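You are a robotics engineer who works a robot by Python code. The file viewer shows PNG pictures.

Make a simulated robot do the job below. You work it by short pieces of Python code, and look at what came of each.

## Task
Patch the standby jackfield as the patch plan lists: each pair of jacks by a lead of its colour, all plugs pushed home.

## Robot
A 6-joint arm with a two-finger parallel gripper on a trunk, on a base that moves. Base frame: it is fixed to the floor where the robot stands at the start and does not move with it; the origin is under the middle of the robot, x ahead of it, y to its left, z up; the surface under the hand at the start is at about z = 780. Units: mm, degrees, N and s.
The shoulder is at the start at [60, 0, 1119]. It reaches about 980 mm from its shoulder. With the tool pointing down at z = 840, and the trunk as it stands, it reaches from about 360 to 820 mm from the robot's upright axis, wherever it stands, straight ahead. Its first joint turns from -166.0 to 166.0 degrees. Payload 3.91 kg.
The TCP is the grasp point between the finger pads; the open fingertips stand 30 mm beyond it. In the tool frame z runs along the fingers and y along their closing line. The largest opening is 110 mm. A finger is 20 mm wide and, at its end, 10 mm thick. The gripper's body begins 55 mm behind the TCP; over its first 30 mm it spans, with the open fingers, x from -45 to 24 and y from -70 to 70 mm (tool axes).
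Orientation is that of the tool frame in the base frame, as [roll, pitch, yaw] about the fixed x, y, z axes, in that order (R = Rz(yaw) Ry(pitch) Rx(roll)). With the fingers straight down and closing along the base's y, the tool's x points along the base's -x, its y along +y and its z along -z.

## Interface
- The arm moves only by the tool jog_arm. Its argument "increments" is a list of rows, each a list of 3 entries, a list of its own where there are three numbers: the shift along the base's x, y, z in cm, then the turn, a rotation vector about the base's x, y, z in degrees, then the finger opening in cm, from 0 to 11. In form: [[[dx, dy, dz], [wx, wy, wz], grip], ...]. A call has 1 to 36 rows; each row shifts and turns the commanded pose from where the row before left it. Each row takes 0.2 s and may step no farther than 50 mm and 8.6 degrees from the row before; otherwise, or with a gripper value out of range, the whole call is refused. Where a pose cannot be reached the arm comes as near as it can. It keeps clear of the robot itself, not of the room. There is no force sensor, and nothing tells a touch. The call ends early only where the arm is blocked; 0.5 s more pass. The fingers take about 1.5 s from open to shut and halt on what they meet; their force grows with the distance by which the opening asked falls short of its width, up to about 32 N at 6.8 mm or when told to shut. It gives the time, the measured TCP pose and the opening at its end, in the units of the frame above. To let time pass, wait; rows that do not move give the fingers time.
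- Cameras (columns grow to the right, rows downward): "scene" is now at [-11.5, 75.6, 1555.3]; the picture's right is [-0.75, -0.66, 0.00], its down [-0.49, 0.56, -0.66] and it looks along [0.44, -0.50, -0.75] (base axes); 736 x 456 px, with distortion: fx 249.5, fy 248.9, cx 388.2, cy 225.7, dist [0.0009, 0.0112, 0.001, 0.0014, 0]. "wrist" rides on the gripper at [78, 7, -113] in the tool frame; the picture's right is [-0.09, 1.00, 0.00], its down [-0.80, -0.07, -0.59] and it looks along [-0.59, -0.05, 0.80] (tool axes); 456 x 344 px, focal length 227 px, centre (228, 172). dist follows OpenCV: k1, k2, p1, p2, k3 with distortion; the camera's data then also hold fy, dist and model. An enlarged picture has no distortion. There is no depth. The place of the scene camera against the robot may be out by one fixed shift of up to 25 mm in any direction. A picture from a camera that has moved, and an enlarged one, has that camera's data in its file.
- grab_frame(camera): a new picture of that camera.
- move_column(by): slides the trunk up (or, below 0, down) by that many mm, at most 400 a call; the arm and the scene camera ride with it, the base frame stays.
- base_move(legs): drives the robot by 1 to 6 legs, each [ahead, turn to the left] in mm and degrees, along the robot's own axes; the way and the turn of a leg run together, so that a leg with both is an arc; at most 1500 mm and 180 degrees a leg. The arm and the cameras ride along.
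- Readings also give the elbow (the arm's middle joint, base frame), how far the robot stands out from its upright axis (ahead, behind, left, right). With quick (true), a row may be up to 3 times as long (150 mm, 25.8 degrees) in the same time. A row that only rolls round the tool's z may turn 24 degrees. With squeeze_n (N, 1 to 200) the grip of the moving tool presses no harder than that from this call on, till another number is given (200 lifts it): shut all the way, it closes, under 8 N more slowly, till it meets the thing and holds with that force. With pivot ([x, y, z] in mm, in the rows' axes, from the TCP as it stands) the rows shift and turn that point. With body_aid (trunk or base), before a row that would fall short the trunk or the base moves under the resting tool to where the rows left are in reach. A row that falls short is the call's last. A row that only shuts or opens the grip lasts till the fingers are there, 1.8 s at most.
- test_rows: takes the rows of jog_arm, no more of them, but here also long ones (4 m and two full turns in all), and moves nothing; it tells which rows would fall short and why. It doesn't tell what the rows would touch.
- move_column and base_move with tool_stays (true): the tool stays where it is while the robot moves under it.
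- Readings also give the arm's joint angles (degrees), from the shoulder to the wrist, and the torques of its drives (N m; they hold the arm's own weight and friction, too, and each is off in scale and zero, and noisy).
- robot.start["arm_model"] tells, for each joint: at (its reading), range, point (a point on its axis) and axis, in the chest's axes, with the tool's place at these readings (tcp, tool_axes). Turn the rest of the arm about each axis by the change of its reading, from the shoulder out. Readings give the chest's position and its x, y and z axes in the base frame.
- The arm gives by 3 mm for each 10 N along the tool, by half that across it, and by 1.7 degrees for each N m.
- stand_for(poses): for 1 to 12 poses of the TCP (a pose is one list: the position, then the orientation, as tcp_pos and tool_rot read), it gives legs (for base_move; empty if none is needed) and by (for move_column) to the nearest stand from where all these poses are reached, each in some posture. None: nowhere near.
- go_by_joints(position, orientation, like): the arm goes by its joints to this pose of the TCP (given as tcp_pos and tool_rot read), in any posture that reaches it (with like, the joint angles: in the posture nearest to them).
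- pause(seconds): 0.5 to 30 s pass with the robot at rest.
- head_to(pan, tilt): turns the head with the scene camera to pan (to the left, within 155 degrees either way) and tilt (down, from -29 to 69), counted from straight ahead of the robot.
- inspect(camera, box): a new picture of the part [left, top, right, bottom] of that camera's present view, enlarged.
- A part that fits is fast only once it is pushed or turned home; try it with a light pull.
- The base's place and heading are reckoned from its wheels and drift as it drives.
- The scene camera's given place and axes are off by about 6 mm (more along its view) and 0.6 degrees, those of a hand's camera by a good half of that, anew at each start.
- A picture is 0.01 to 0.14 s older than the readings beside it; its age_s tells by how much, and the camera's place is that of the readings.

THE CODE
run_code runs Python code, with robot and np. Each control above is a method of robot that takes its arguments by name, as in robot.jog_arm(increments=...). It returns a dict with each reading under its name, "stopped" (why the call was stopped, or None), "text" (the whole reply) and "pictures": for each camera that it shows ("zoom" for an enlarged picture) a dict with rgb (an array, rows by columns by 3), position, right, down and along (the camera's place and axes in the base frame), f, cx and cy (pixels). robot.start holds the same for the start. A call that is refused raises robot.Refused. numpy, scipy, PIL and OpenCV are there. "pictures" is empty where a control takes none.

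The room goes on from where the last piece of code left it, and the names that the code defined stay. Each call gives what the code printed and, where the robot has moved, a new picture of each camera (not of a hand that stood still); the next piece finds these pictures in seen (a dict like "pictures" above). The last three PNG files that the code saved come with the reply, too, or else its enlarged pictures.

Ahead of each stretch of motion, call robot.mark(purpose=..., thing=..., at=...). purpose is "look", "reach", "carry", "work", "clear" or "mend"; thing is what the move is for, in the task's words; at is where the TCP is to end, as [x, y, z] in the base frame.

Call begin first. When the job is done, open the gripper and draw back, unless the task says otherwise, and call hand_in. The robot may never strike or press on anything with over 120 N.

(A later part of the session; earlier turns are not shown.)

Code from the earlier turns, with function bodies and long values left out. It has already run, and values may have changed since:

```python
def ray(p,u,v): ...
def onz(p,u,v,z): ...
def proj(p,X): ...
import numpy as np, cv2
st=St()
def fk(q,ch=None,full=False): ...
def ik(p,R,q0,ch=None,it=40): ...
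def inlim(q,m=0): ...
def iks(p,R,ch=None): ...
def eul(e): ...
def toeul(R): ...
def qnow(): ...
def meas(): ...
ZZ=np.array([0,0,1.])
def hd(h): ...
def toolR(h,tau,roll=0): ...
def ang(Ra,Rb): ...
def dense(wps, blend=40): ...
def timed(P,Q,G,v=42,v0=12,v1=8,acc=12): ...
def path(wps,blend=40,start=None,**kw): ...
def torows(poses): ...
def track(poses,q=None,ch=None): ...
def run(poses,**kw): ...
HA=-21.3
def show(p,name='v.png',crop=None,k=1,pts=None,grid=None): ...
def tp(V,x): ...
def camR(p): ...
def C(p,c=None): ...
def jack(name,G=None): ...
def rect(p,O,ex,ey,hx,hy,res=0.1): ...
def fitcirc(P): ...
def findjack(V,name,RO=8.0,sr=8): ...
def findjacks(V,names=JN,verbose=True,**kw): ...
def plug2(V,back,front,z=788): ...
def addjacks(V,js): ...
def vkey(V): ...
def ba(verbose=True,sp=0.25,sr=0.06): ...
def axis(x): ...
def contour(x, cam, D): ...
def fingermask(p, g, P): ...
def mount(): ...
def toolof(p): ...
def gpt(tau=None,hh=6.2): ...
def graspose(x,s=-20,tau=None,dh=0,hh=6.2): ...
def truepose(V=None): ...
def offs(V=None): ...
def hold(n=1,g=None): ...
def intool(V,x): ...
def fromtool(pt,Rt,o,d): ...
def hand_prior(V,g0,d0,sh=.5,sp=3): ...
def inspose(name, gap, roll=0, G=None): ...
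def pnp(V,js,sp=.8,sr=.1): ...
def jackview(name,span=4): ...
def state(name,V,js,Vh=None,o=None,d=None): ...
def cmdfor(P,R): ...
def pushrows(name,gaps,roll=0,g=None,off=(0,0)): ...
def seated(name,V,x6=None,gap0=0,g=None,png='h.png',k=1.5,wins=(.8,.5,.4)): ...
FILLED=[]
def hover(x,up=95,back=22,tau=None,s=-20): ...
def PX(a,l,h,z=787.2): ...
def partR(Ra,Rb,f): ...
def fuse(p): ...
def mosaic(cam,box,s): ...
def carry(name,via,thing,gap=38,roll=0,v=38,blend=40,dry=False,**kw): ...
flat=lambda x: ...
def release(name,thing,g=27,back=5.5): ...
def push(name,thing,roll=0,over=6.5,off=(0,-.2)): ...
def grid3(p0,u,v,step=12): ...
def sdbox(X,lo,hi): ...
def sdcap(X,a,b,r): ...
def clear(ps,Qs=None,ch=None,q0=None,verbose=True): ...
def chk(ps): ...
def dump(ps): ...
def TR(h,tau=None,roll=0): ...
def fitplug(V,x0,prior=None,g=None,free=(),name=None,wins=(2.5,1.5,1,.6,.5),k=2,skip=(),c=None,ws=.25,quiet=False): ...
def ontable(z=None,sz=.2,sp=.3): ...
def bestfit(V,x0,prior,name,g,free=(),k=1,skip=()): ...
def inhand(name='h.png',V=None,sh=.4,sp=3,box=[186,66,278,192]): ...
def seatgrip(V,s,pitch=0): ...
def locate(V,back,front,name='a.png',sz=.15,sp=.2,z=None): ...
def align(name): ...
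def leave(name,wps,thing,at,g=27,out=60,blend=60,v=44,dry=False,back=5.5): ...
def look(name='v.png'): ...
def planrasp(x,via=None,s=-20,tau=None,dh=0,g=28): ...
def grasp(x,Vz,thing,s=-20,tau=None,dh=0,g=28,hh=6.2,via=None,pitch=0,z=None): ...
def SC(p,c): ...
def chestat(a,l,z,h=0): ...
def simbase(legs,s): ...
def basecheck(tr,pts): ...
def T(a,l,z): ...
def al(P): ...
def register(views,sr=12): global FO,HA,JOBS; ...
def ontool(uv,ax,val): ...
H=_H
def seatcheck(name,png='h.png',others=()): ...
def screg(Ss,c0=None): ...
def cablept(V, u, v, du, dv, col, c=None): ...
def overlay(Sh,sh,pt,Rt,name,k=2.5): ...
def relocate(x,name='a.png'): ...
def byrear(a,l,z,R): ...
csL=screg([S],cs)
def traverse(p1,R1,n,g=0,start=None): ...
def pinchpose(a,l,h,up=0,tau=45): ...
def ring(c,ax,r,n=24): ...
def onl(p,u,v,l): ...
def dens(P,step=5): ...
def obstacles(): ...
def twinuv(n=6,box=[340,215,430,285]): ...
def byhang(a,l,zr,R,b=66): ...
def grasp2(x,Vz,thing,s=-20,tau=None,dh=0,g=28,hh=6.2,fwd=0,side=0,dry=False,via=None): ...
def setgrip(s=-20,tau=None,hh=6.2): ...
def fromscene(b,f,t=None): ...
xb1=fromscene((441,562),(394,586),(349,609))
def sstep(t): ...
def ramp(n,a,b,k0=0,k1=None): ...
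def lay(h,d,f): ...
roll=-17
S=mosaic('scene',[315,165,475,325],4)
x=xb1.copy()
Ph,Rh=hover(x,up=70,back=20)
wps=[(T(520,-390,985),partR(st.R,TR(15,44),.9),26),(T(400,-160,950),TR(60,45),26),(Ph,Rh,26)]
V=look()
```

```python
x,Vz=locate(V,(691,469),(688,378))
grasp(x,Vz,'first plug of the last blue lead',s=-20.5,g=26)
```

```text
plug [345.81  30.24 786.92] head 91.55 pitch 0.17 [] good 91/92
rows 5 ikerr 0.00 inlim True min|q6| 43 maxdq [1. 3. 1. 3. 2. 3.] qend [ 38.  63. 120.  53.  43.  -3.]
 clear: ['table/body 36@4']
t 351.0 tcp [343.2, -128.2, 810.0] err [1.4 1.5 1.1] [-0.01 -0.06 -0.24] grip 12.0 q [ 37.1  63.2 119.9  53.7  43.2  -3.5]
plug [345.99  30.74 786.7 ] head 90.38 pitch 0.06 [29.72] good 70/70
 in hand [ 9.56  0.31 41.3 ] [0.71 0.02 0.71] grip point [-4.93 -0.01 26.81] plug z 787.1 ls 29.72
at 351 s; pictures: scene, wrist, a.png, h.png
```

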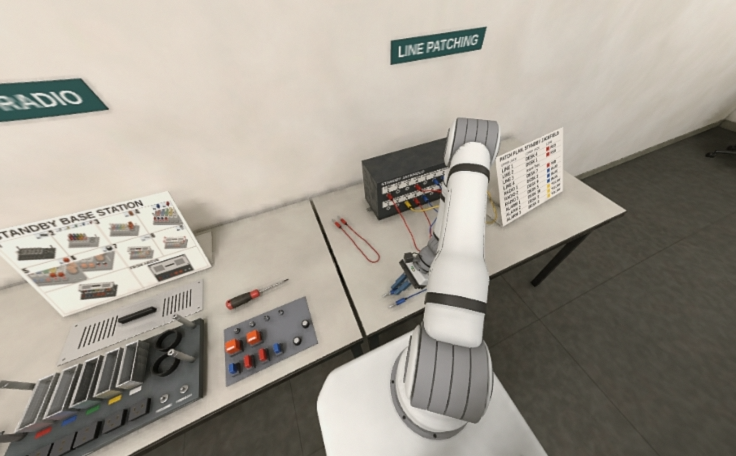

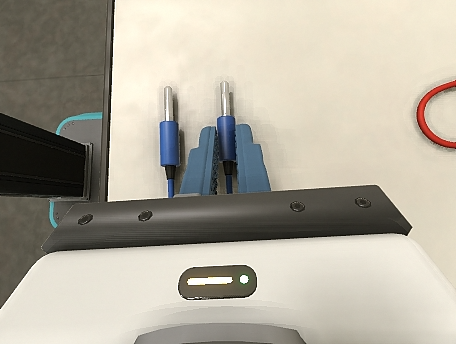

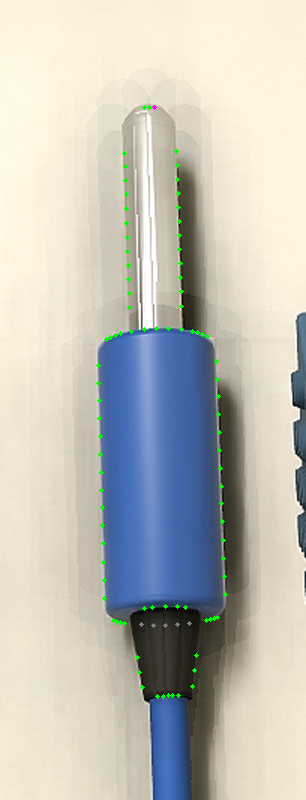

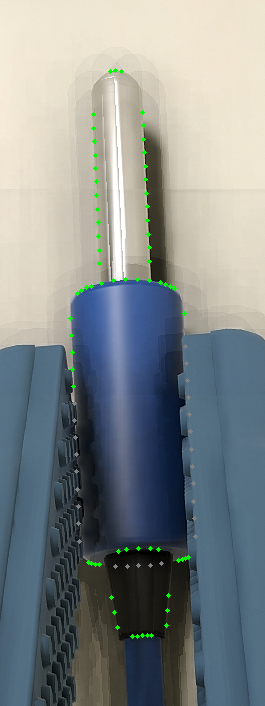

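```python
P,R=inspose('D2',38,0);Ra=st.R.copy()
def wr(a,l,z,f): Rk=partR(Ra,R,f);return (byrear(a,l,z,Rk),Rk)
EXTRA={'u1s':dens(np.array([T(634,-120,918),T(550,-137,849),T(475,-152,785)]))}
via=[wr(358,-13,818,.03),wr(420,-40,872,.3),wr(472,-98,915,.65),wr(503,-165,905,.95),wr(540,-167,852,1)]
ps=carry('D2',via,'',dry=True,blend=50,v=38)
pp=[(*inspose('D2',gp,0),g_) for gp,g_ in ((38,13),(15,13),(0,13),(0,24))];Qs,_=track(ps+pp);clear(pp,Qs[-4:]);print(np.round(Qs[-1]))
```

```text
rows 19 ikerr 0.00 inlim True min|q6| 34 maxdq [3. 4. 5. 9. 2. 2.] qend [ 31.  58. 107. 137.  34.  14.]
 clear: ['u1s/finger 14@16', 'plugs/finger 28@18', 'u1s/body 29@18']
[350.42  58.44 795.53] [ 351.38 -152.73  962.61] [ 37.  62. 120.  53.  44.  -2.]
[363.38  56.83 813.62] [ 353.78 -154.12  980.71] [ 37.  59. 121.  55.  45.  -1.]
[386.47  50.42 832.58] [ 355.58 -158.45  999.69] [ 38.  56. 122.  59.  46.   2.]
[411.03  41.54 847.46] [ 356.73 -162.49 1014.6 ] [ 38.  54. 123.  63.  46.   4.]
[434.82  31.39 861.42] [ 357.82 -165.18 1028.58] [ 38.  52. 123.  68.  47.   6.]
[456.23  18.72 873.46] [ 357.5  -167.86 1040.65] [ 39.  50. 124.  73.  47.   8.]
[475.01   3.45 883.44] [ 355.83 -170.75 1050.66] [ 39.  49. 124.  78.  46.  10.]
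[492.06 -13.55 892.27] [ 353.96 -173.14 1059.52] [ 39.  48. 124.  83.  45.  11.]
[508.54 -31.2  901.1 ] [ 353.3  -174.13 1068.37] [ 40.  46. 125.  88.  45.  13.]
[524.01 -49.88 908.7 ] [ 353.61 -174.32 1076.  ] [ 40.  45. 125.  94.  44.  14.]
[537.51 -70.62 912.24] [ 354.15 -174.97 1079.57] [ 40.  45. 125. 100.  42.  14.]
[548.96 -93.36 911.63] [ 354.99 -176.29 1078.98] [ 40.  45. 125. 106.  41.  14.]
[ 559.06 -117.13  909.22] [ 356.97 -177.57 1076.6 ] [ 40.  45. 124. 113.  40.  14.]
[ 569.73 -140.72  904.57] [ 362.12 -177.91 1071.98] [ 39.  46. 123. 120.  39.  13.]
[ 589.88 -160.13  883.16] [ 379.5  -174.85 1050.59] [ 37.  50. 120. 130.  38.  11.]
[ 618.16 -163.88  857.94] [ 407.35 -169.6  1025.38] [ 35.  54. 116. 135.  37.  10.]
[ 644.19 -163.02  843.83] [ 433.33 -165.79 1011.27] [ 32.  57. 111. 137.  36.  11.]
[ 661.93 -162.17  841.21] [ 451.06 -164.94 1008.65] [ 31.  58. 108. 137.  34.  13.]
[ 667.91 -162.16  840.73] [ 457.04 -164.94 1008.18] [ 31.  58. 107. 137.  34.  14.]
 clear: ['u1s/body 7@2', 'box/finger 8@3', 'u1s/finger 9@3', 'plugs/finger 13@3', 'plugs/body 13@2', 'box/cam 36@2']
[ 29.  60. 101. 134.  30.  19.]
at 351 s; pictures: none, as the robot has not moved
```

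```python
carry('D2',via,'blue plug to DESK 2',blend=50,v=38)
align('D2');V=look()
S=mosaic('scene',[315,175,475,325],4);Sc=SC(S,csL);show(S,'s.png',k=1.5,grid=50)
```

```text
rows 19 ikerr 0.00 inlim True min|q6| 34 maxdq [3. 4. 5. 9. 2. 2.] qend [ 31.  58. 107. 137.  34.  14.]
 clear: ['u1s/finger 14@16', 'plugs/finger 28@18', 'u1s/body 29@18']
t 355.2 tcp [527.0, -362.9, 862.4] err [ 0.3  1.1 -1.2] [ 0.06 -0.25 -0.02] grip 12.0 q [ 30.6  58.4 107.7 137.7  34.   13.4]
plug [ 638.09 -159.79  838.78] head 0.29 pitch 1.19 [] good 68/70
 in hand: front [ 9.6   0.19 41.46] tilt 45.96 yaw 0.61 change of tip [ 0.38 -0.27 -0.2 ]
 pnp n 2 shift [-0.49 -0.86  0.94] turn [ 0.    0.02 -0.01] rms 0.09
 jacks ['D1', 'D2']
 tip vs jack (in,left,up) [-7.89  2.21 -0.1 ] front [-37.88   2.09  -0.72] axis yaw 0.23 pitch 1.19 true-cmd [-0.53  1.39 -1.09] [ 0.09 -0.24 -0.06]
at 356 s; pictures: scene, wrist, h.png, v.png, s.png
```

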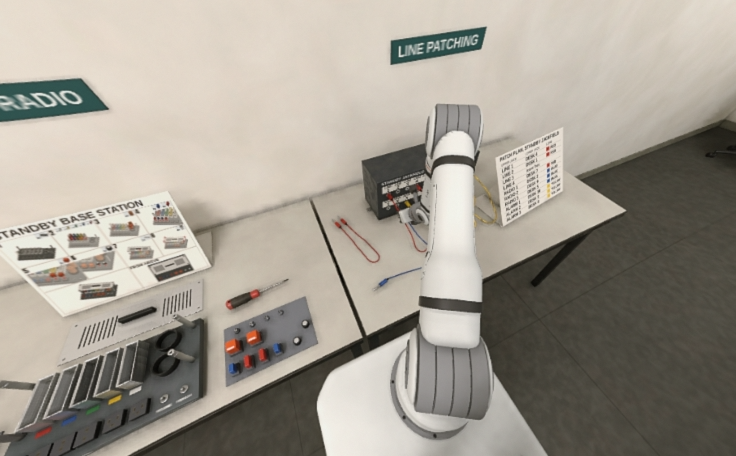

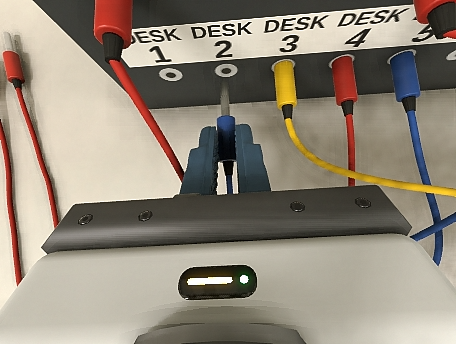

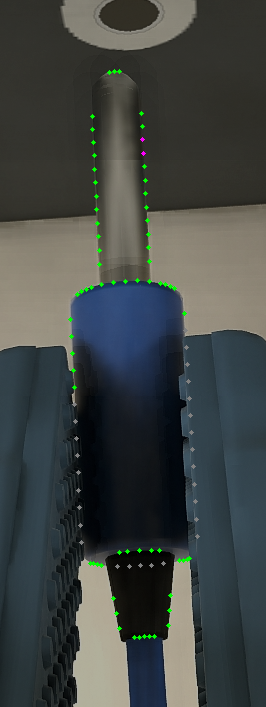

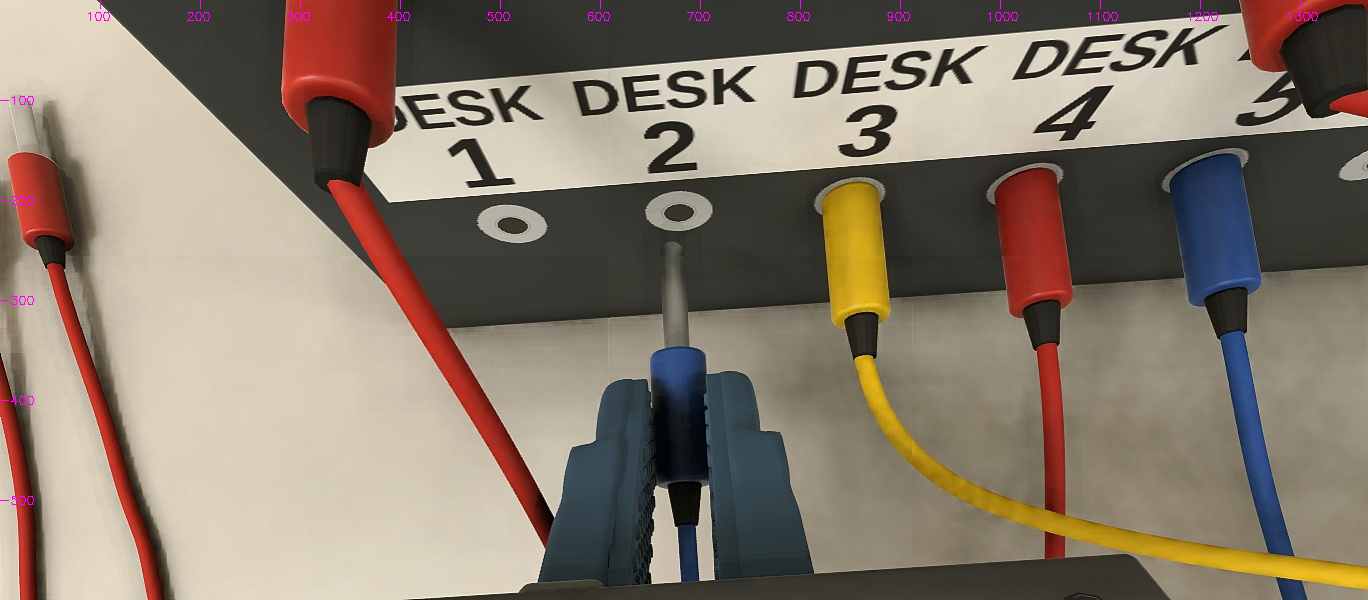

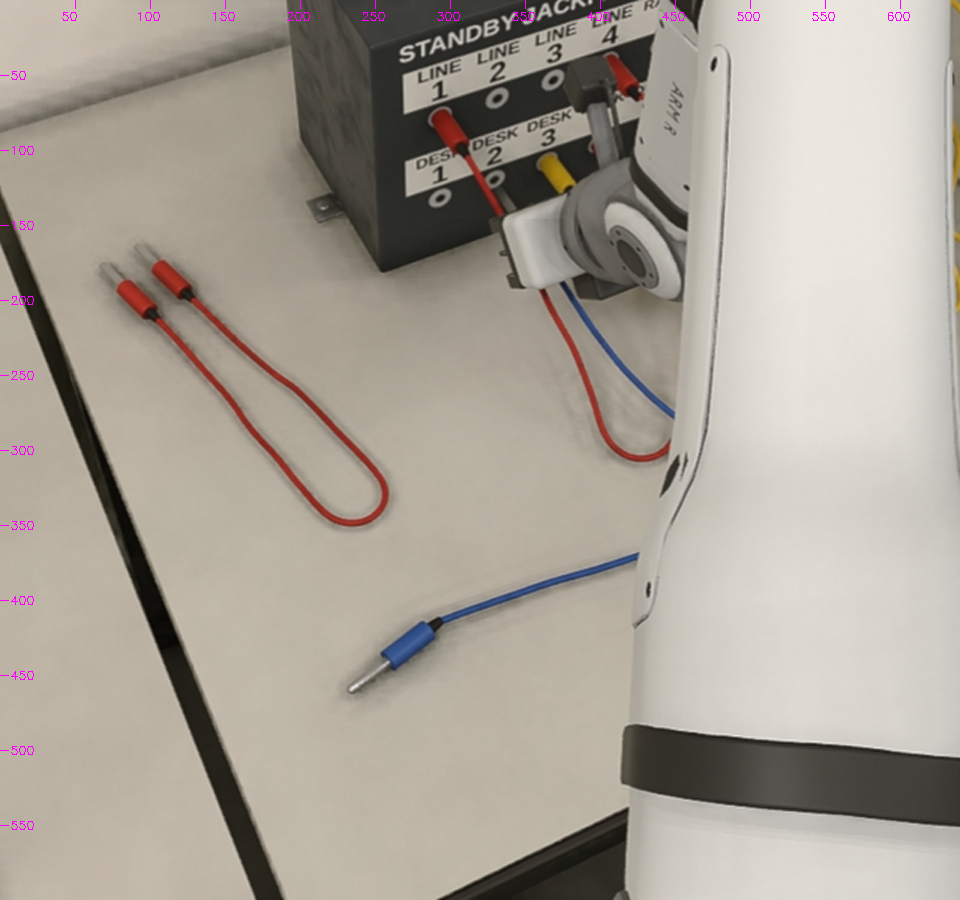

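```python
V=push('D2','push blue plug into DESK 2',over=8.5)
show(V,'v.png',k=0.6,grid=200)
S=mosaic('scene',[345,225,455,315],6);Sc=SC(S,csL);show(S,'s.png',k=1.5,grid=50)
```

```text
t 358.5 tcp [562.8, -377.9, 865.3] err [-7.1  4.2  0.4] [0.59 0.96 0.21] grip 12.0 q [ 28.1  59.7 100.1 131.8  26.7  22.5]
 pnp n 3 shift [ 0.29 -0.95  0.06] turn [-0.06  0.06 -0.02] rms 0.10
plug [ 675.98 -162.85  840.44] head 0.04 pitch 0.08 [] good 43/43
  D2 GAP -0.49 by hand -0.46 ['D1', 'U2', 'U3'] true-cmd [-8.04  1.14 -0.24] torques [-4.6, -28.94, 0.15, -13.12, 0.66, 3.3, -0.04]
at 359 s; pictures: scene, wrist, h.png, v.png, s.png
```

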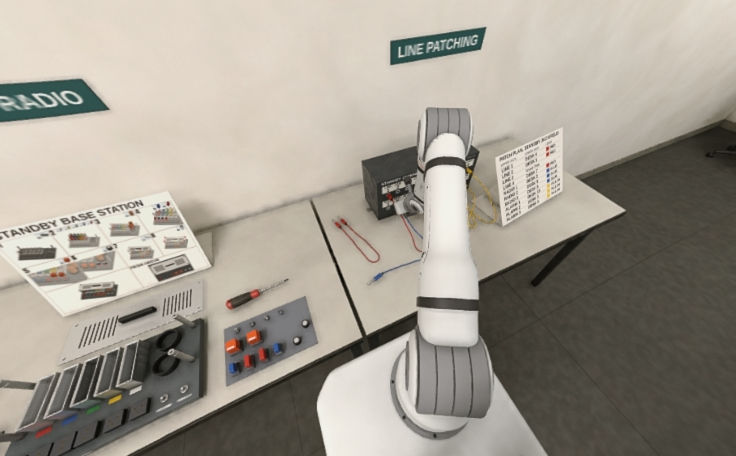

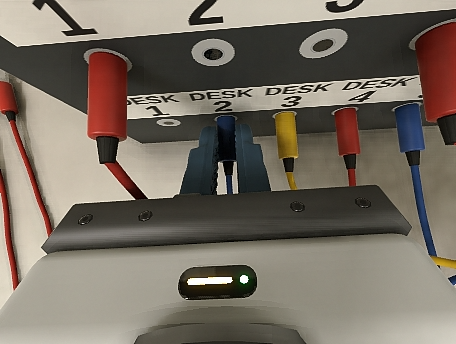

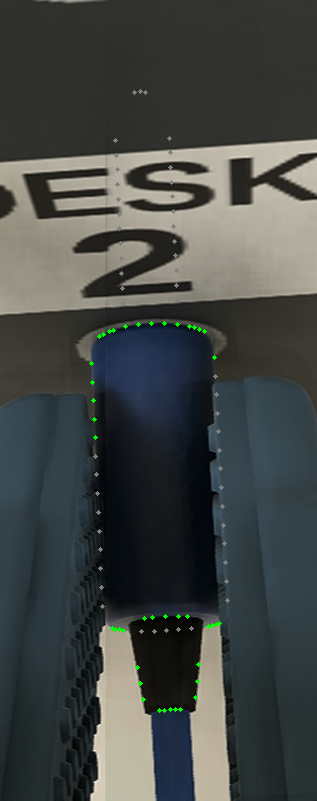

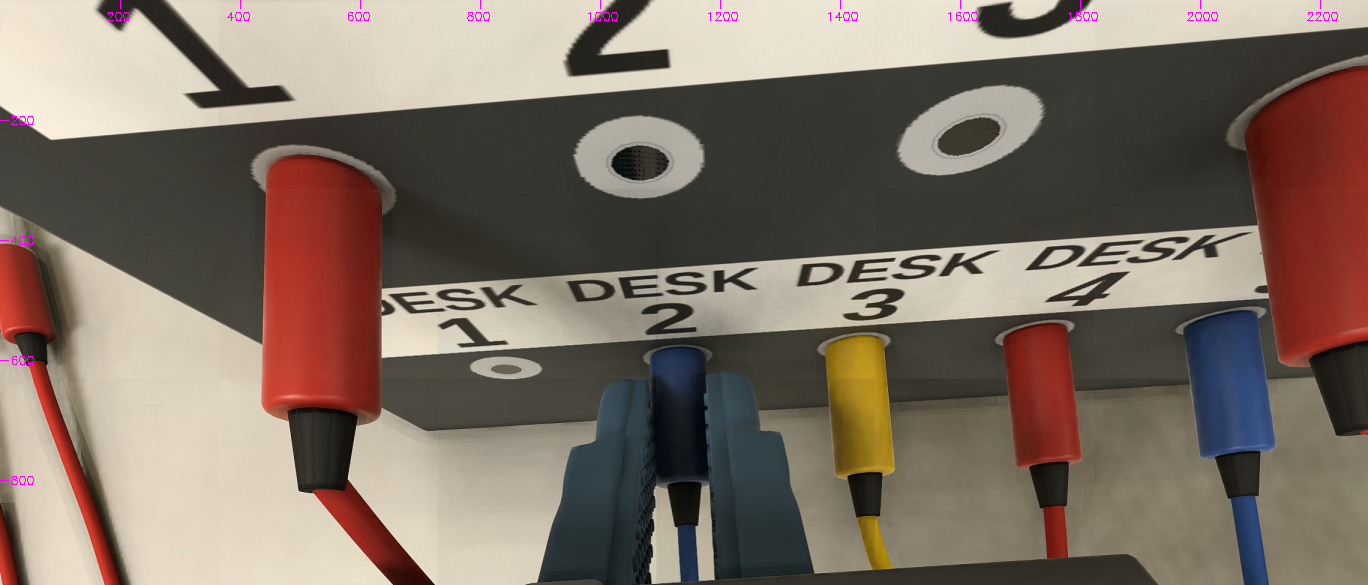

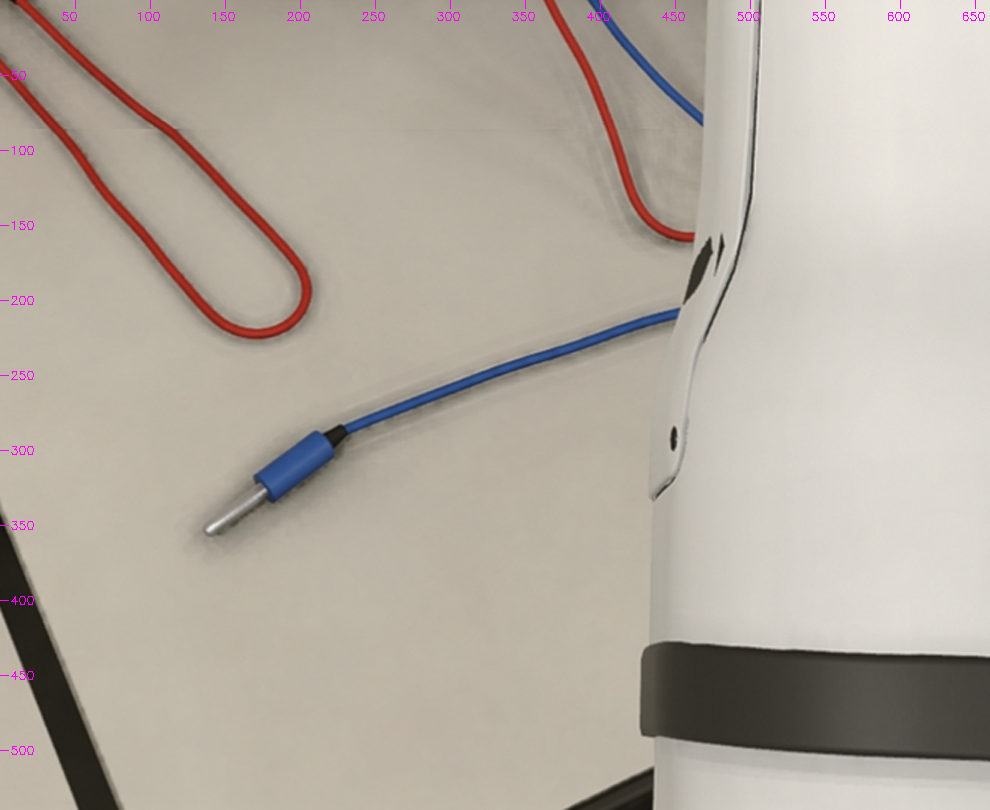

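```python
FILLED.append('D2')
x=fromscene((218,296),(177,325),(137,356))
Ph,Rh=hover(x,up=70,back=20)
wps=[(T(520,-125,935),TR(30,45),26),(Ph,Rh,26)]
ps=leave('D2',wps,'',Ph,g=25,back=8,out=55,dry=True,blend=70,v=48)
```

```text
[418.5  57.2 786.9] 104.8
rows 19 ikerr 0.00 inlim True min|q6| 28 maxdq [ 3.  3.  4. 11.  3.  2.] qend [ 27.  56. 109.  39.  56.  13.]
 clear: ['plugs/finger -8@0', 'u1s/finger 5@4', 'box/finger 7@1', 'u1s/body 8@0', 'plugs/body 11@0', 'box/cam 33@0']
 clear: ['u1s/finger 5@1', 'plugs/finger 15@0', 'box/finger 29@0', 'u1s/body 39@0', 'plugs/body 40@0']
0 [ 641. -164.  864.] [ 499. -166. 1012.] [ 28.  60. 101. 134.  28.  21.]
1 [ 641. -164.  864.] [ 499. -166. 1012.] [ 28.  60. 101. 134.  28.  21.]
2 [ 634. -164.  872.] [ 492. -166. 1020.] [ 29.  59. 102. 134.  28.  20.]
3 [ 619. -164.  887.] [ 477. -166. 1035.] [ 30.  56. 106. 133.  29.  20.]
4 [ 594. -158.  904.] [ 452. -172. 1051.] [ 32.  53. 110. 126.  32.  21.]
5 [ 566. -147.  918.] [ 427. -181. 1065.] [ 34.  50. 114. 115.  35.  22.]
6 [ 543. -136.  926.] [ 410. -190. 1072.] [ 36.  48. 116. 104.  38.  22.]
7 [ 525. -124.  930.] [ 400. -196. 1075.] [ 38.  48. 116.  95.  41.  23.]
8 [ 511. -111.  928.] [ 397. -200. 1073.] [ 38.  48. 116.  87.  44.  23.]
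9 [501. -97. 923.] [ 401. -201. 1068.] [ 38.  49. 115.  79.  46.  22.]
10 [491. -82. 917.] [ 407. -200. 1062.] [ 37.  50. 114.  73.  48.  21.]
11 [482. -68. 911.] [ 415. -197. 1056.] [ 37.  51. 113.  66.  50.  21.]
12 [472. -54. 905.] [ 425. -191. 1050.] [ 35.  52. 112.  60.  51.  20.]
13 [463. -40. 899.] [ 435. -182. 1043.] [ 34.  53. 111.  55.  53.  18.]
14 [453. -26. 892.] [ 446. -171. 1037.] [ 32.  54. 110.  50.  54.  17.]
15 [444. -13. 887.] [ 456. -157. 1032.] [ 30.  55. 110.  45.  55.  15.]
16 [438.  -3. 883.] [ 463. -146. 1028.] [ 28.  55. 109.  42.  55.  14.]
17 [434.   2. 880.] [ 468. -139. 1025.] [ 27.  56. 109.  40.  56.  14.]
18 [432.   5. 879.] [ 469. -135. 1024.] [ 27.  56. 109.  39.  56.  13.]
at 359 s; pictures: none, as the robot has not moved
```

```python
wps=[(T(515,-125,945),TR(30,45),26),(Ph,Rh,26)]
leave('D2',wps,'second plug of the blue lead in DESK 2',graspose(x)[0],g=24,back=8,out=80,blend=60,v=48)
V=look()
S=mosaic('scene',[380,160,500,270],6);Sc=SC(S,csL);show(S,'s.png',k=1.4,grid=50)
```

```text
rows 20 ikerr 0.00 inlim True min|q6| 28 maxdq [ 3.  4.  5. 10.  3.  2.] qend [ 27.  56. 109.  39.  56.  13.]
 clear: ['plugs/finger -8@0', 'box/finger 7@1', 'u1s/body 8@0', 'u1s/finger 10@3', 'plugs/body 11@0', 'box/cam 33@0']
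 clear: ['u1s/finger 10@0', 'plugs/finger 14@0', 'box/finger 28@0', 'u1s/body 38@0', 'plugs/body 39@0']
t 363.3 tcp [426.1, -146.7, 879.6] err [-0.3  1.1 -0.1] [-0.41 -0.03 -0.24] grip 25.1 q [ 26.8  55.8 109.4  39.3  55.6  13.4]
at 363 s; pictures: scene, wrist, v.png, s.png
```

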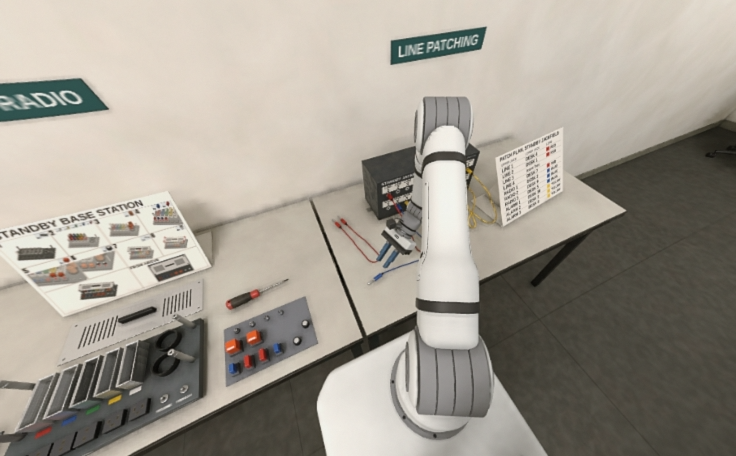

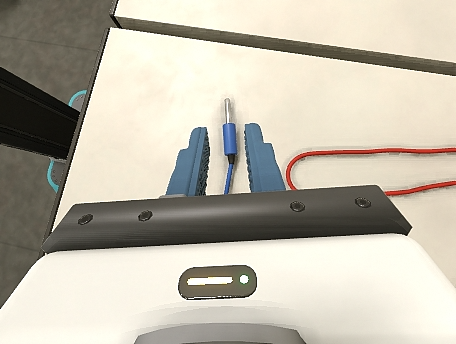

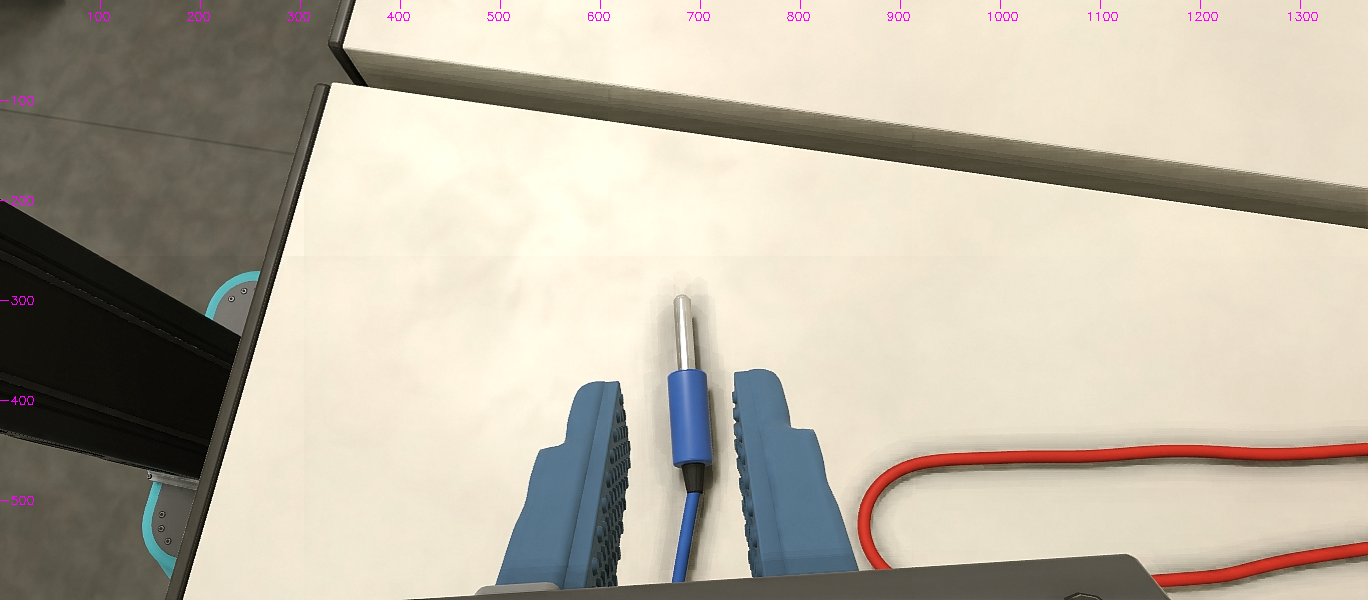

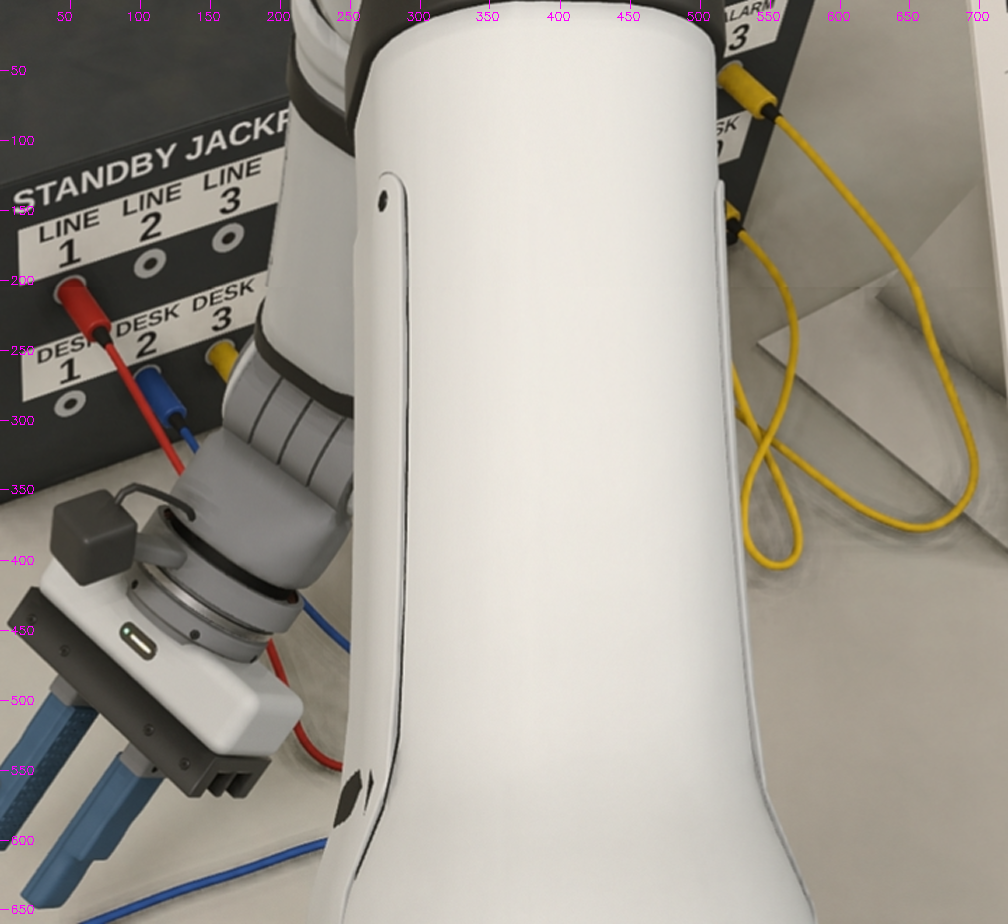

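```python
x,Vz=locate(V,(693,461),(687,371))
grasp(x,Vz,'second plug of the blue lead in DESK 2',s=-20.5,g=26)
P,R=inspose('U5',38,0);Ra=st.R.copy()
via=[wr(420,0,835,.03),wr(440,-90,930,.45),wr(480,-240,962,.92),wr(520,-288,950,1)]
ps=path(via,blend=60,v=46,v0=10,v1=10);chk(ps);dump(ps)
```

```text
plug [417.38  59.52 787.03] head 105.04 pitch 0.33 [] good 87/92
rows 5 ikerr 0.00 inlim True min|q6| 51 maxdq [1. 3. 1. 2. 2. 2.] qend [ 25.  65. 107.  44.  51.   8.]
 clear: ['table/body 36@4']
t 365.2 tcp [428.7, -125.8, 810.3] err [0.  0.9 0.7] [-0.08  0.09  0.21] grip 12.6 q [ 24.8  64.8 106.7  44.1  50.9   8.2]
plug [417.4   59.39 786.85] head 104.71 pitch 0.05 [29.71] good 62/71
 in hand [ 7.36  0.1  39.52] [0.7  0.01 0.71] grip point [-7.08 -0.02 24.98] plug z 787.3 ls 29.71
rows 18 ikerr 0.00 inlim True min|q6| 33 maxdq [3. 3. 3. 5. 3. 2.] qend [ 47.  45. 108. 102.  33.  38.]
 clear: []
0 [425.  22. 818.] [ 461. -118.  962.] [ 26.  64. 108.  44.  51.   9.]
1 [422.  16. 837.] [ 455. -126.  981.] [ 27.  61. 109.  44.  52.   9.]
2 [422.   2. 861.] [ 442. -142. 1005.] [ 29.  57. 112.  45.  52.  11.]
3 [425. -15. 882.] [ 426. -161. 1027.] [ 32.  54. 114.  49.  52.  12.]
4 [430. -30. 898.] [ 412. -175. 1043.] [ 35.  52. 116.  52.  52.  14.]
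5 [434. -46. 914.] [ 398. -187. 1059.] [ 37.  49. 117.  56.  52.  16.]
6 [438. -61. 930.] [ 385. -196. 1074.] [ 39.  47. 119.  60.  51.  18.]
7 [443. -78. 944.] [ 373. -205. 1088.] [ 41.  45. 120.  64.  50.  20.]
8 [449. -97. 954.] [ 363. -214. 1098.] [ 43.  43. 120.  69.  49.  21.]
9 [ 455. -120.  960.] [ 355. -225. 1105.] [ 44.  43. 120.  73.  48.  23.]
10 [ 462. -143.  965.] [ 349. -234. 1109.] [ 46.  42. 120.  77.  46.  25.]
11 [ 468. -166.  970.] [ 344. -243. 1114.] [ 47.  42. 120.  82.  45.  27.]
12 [ 475. -190.  975.] [ 342. -249. 1119.] [ 48.  41. 119.  87.  43.  28.]
13 [ 482. -213.  979.] [ 343. -256. 1124.] [ 48.  41. 118.  92.  40.  30.]
14 [ 495. -242.  980.] [ 352. -266. 1125.] [ 48.  42. 116.  97.  37.  32.]
15 [ 510. -265.  978.] [ 365. -276. 1123.] [ 48.  43. 113. 100.  35.  35.]
16 [ 523. -281.  974.] [ 378. -285. 1119.] [ 47.  45. 110. 102.  33.  37.]
17 [ 529. -288.  973.] [ 383. -289. 1117.] [ 47.  45. 108. 102.  33.  38.]
at 365 s; pictures: scene, wrist, a.png, h.png
```

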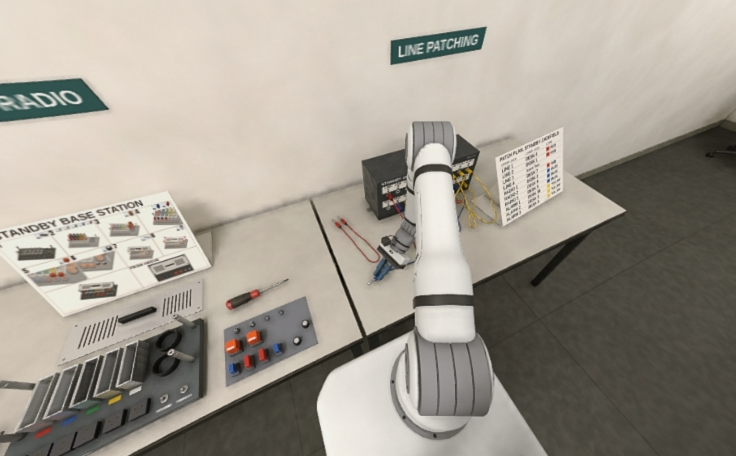

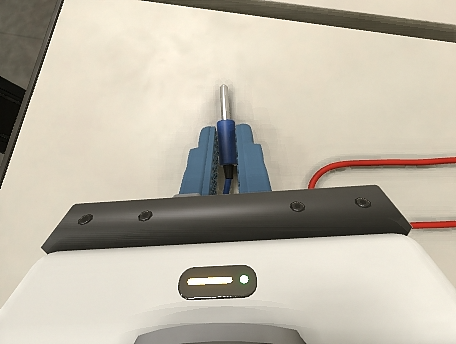

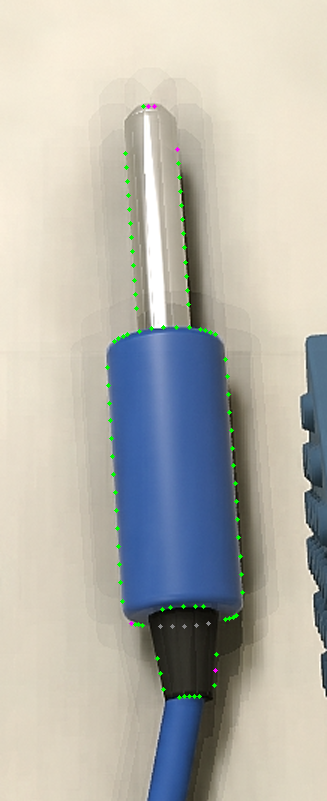

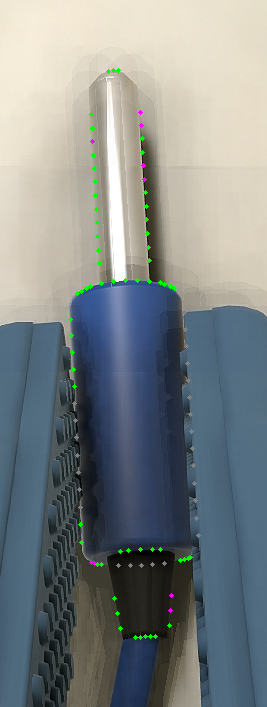

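```python
S=mosaic('scene',[315,165,475,325],4);Sc=SC(S,csL)
print(proj(Sc,jack('U4')-42*hd(HA)),proj(C(H.Va),jack('U4')-42*hd(HA)))
show(H.Va,'a.png',crop=[1600,0,1824,300],k=3,grid=50)
for uv in [(426,103),(445,103),(470,102),(500,103),(535,118),(553,145)]:
    o,d=ray(Sc,*uv);print(uv,[tuple(np.round(al(o+d*(z-o[2])/d[2])).astype(int)) for z in (918,905,890,875,860)])
```

```text
[425.17 105.92] [1799.79  136.97]
(426, 103) [(np.int64(638), np.int64(-252), np.int64(918)), (np.int64(650), np.int64(-261), np.int64(905)), (np.int64(664), np.int64(-270), np.int64(890)), (np.int64(677), np.int64(-280), np.int64(875)), (np.int64(691), np.int64(-290), np.int64(860))]
(445, 103) [(np.int64(629), np.int64(-270), np.int64(918)), (np.int64(641), np.int64(-278), np.int64(905)), (np.int64(655), np.int64(-289), np.int64(890)), (np.int64(668), np.int64(-299), np.int64(875)), (np.int64(682), np.int64(-309), np.int64(860))]
(470, 102) [(np.int64(620), np.int64(-293), np.int64(918)), (np.int64(631), np.int64(-303), np.int64(905)), (np.int64(645), np.int64(-313), np.int64(890)), (np.int64(658), np.int64(-324), np.int64(875)), (np.int64(672), np.int64(-335), np.int64(860))]
(500, 103) [(np.int64(605), np.int64(-320), np.int64(918)), (np.int64(617), np.int64(-330), np.int64(905)), (np.int64(630), np.int64(-341), np.int64(890)), (np.int64(643), np.int64(-353), np.int64(875)), (np.int64(656), np.int64(-364), np.int64(860))]
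(535, 118) [(np.int64(571), np.int64(-340), np.int64(918)), (np.int64(582), np.int64(-350), np.int64(905)), (np.int64(594), np.int64(-362), np.int64(890)), (np.int64(607), np.int64(-373), np.int64(875)), (np.int64(619), np.int64(-385), np.int64(860))]
(553, 145) [(np.int64(531), np.int64(-334), np.int64(918)), (np.int64(541), np.int64(-344), np.int64(905)), (np.int64(553), np.int64(-355), np.int64(890)), (np.int64(564), np.int64(-367), np.int64(875)), (np.int64(576), np.int64(-378), np.int64(860))]
at 365 s; pictures: a.png
```

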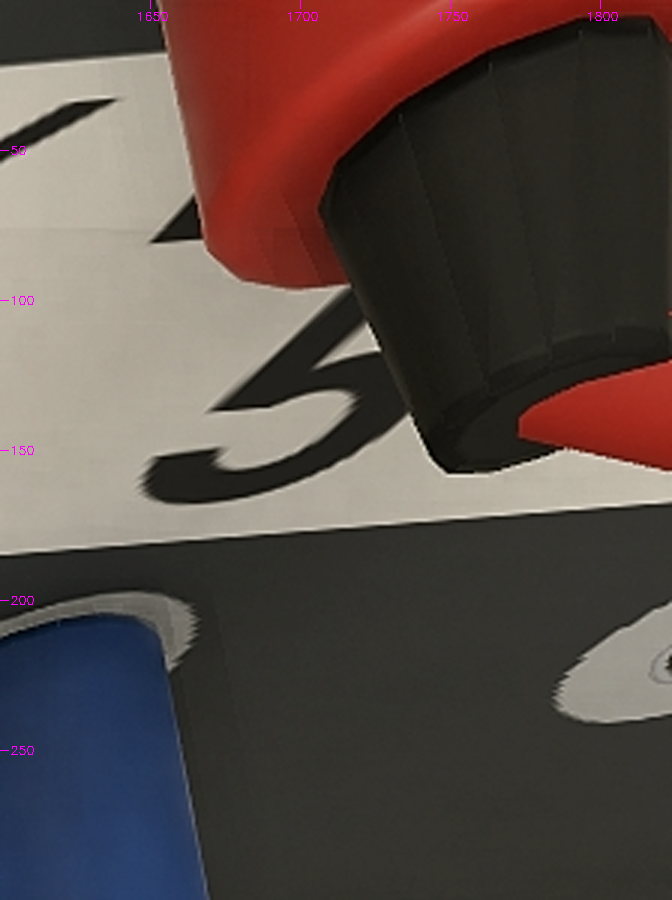

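```python
via=[wr(420,0,835,.03),wr(440,-90,930,.45),wr(490,-240,965,.92),wr(545,-288,958,1),wr(590,-290.5,945,1)]
ps=path(via,blend=60,v=46,v0=10,v1=8);chk(ps)
robot.mark(purpose='carry',thing='blue plug to RADIO 1',at=list(P))
r=run(ps);V=look()
S=mosaic('scene',[390,160,480,240],6);Sc=SC(S,csL);show(S,'s.png',k=1.8,grid=50)
```

```text
rows 19 ikerr 0.00 inlim True min|q6| 29 maxdq [3. 3. 6. 5. 3. 5.] qend [42. 50. 97. 98. 29. 48.]
 clear: ['plugs/finger 38@18']
t 369.5 tcp [477.6, -481.7, 969.2] err [-1.2  1.2  1.1] [ 0.29 -0.23  0.05] grip 12.6 q [42.2 50.3 97.5 96.9 29.5 48.8]
at 370 s; pictures: scene, wrist, v.png, s.png
```

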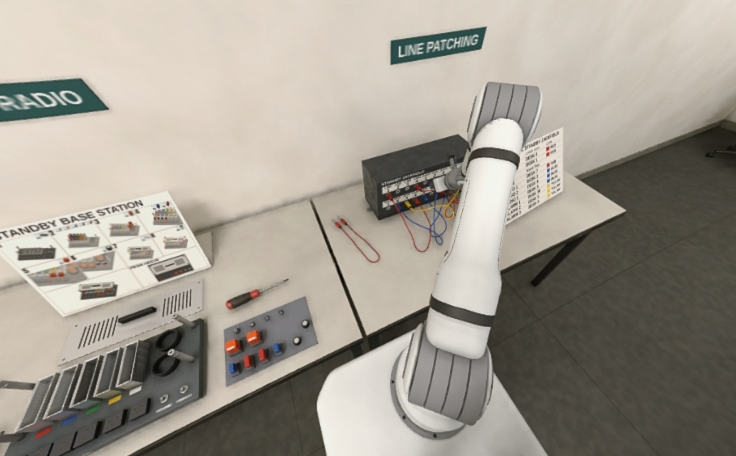

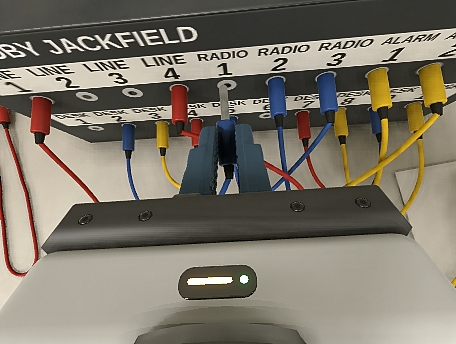

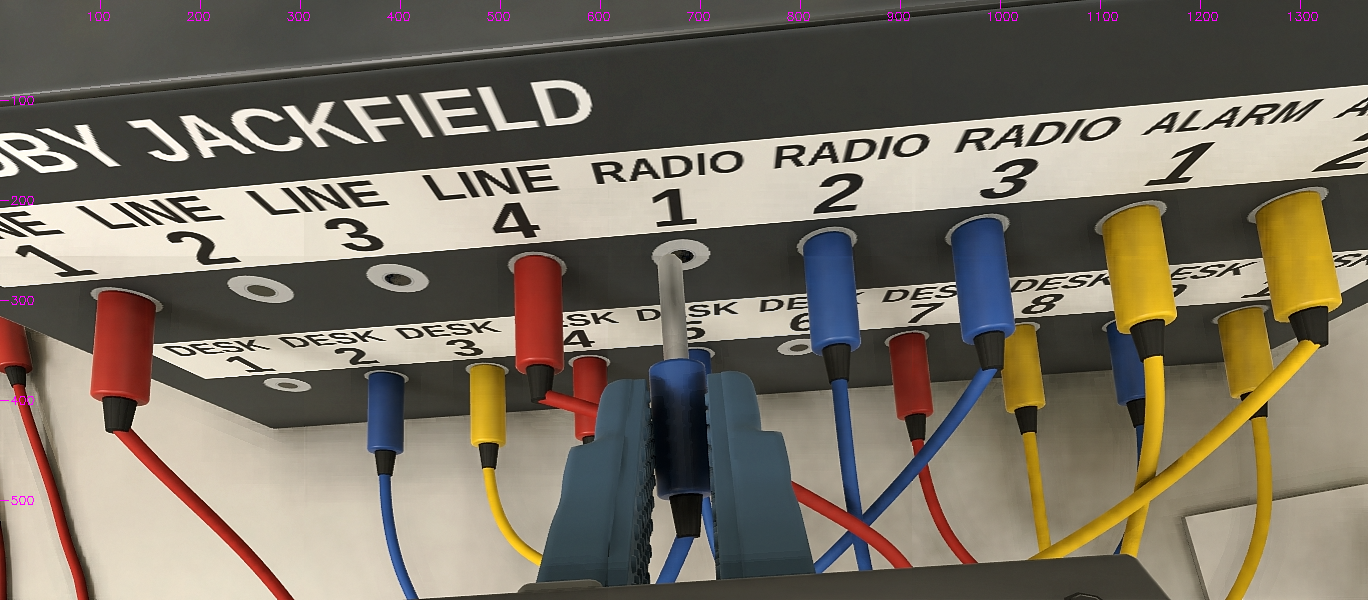

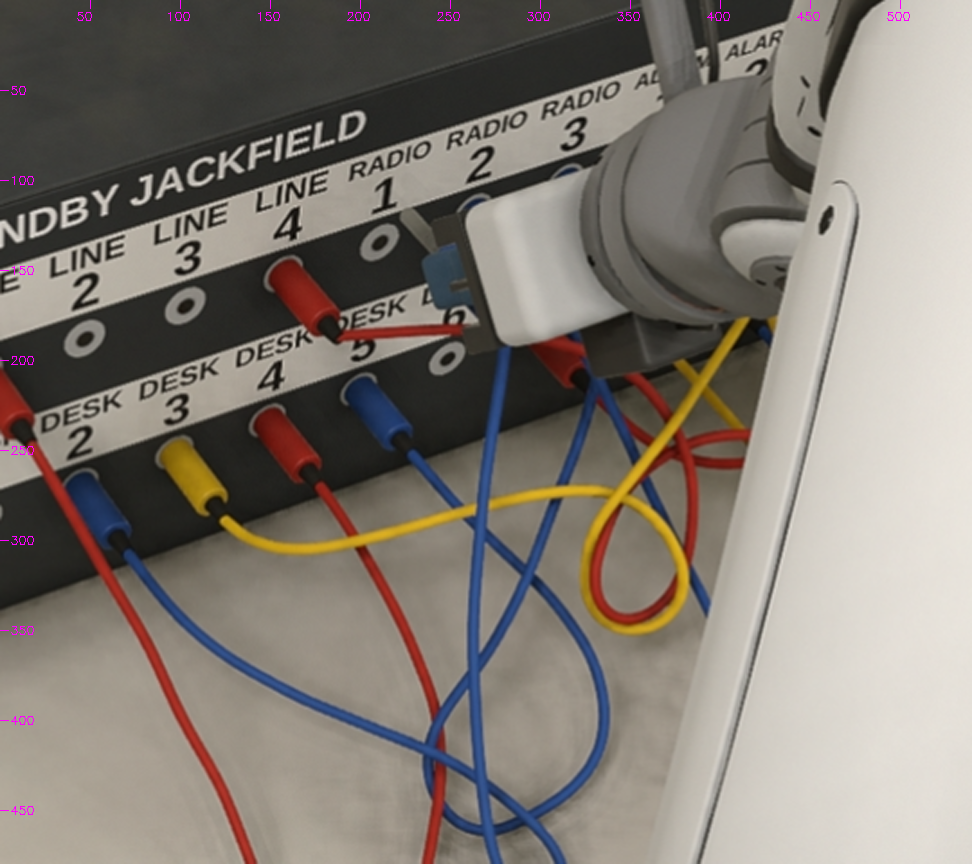

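```python
p=C(V)
for uv in [(597,410),(680,441),(795,488),(860,527)]:
    print(uv,[(tuple(int(t) for t in np.round(al(onz(p,*uv,z)))),tuple(int(t) for t in proj(Sc,onz(p,*uv,z)))) for z in (920,914,908,900)])
```

```text
(597, 410) [((630, -263, 920), (209, 184)), ((632, -262, 914), (205, 189)), ((634, -261, 908), (201, 194)), ((637, -260, 900), (196, 201))]
(680, 441) [((619, -287, 920), (247, 183)), ((621, -286, 914), (244, 189)), ((623, -286, 908), (241, 194)), ((625, -286, 900), (238, 201))]
(795, 488) [((604, -318, 920), (298, 184)), ((605, -319, 914), (297, 189)), ((606, -319, 908), (295, 195)), ((608, -320, 900), (293, 202))]
(860, 527) [((592, -335, 920), (329, 188)), ((593, -336, 914), (328, 193)), ((593, -337, 908), (328, 198)), ((594, -339, 900), (327, 206))]
at 370 s; pictures: none, as the robot has not moved
```

```python
P,R=inspose('U5',37,0);Pc=P-np.array([-.6,.6,0])
ps=path([(Pc+17*ZZ,R),(Pc,R)],blend=12,v=12,v0=7,v1=4,acc=4);chk(ps)
r=run(ps)
align('U5');V=look()
```

```text
rows 4 ikerr 0.00 inlim True min|q6| 29 maxdq [0. 1. 1. 1. 0. 1.] qend [ 42.  54.  95. 100.  29.  45.]
 clear: ['plugs/finger 26@3', 'box/finger 42@2']
t 370.7 tcp [485.4, -485.9, 942.8] err [0.2 0.9 1.4] [ 0.29 -0.23  0.05] grip 12.6 q [ 41.7  53.8  95.5 100.   29.5  45.7]
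plug [ 638.99 -289.46  919.32] head 1.00 pitch 0.93 [] good 71/78
 in hand: front [ 7.47 -0.23 39.47] tilt 45.78 yaw -0.36 change of tip [ 0.46 -0.7  -0.41]
 pnp n 3 shift [-0.65 -0.83 -0.26] turn [-0.01 -0.    0.05] rms 0.05
 jacks ['U2', 'U3', 'U5']
 tip vs jack (in,left,up) [-7.33  1.71  1.21] front [-37.32   1.25   0.73] axis yaw 0.89 pitch 0.92 true-cmd [-1.1   1.02  0.65] [0.36 0.06 0.18]
at 371 s; pictures: scene, wrist, h.png, v.png
```

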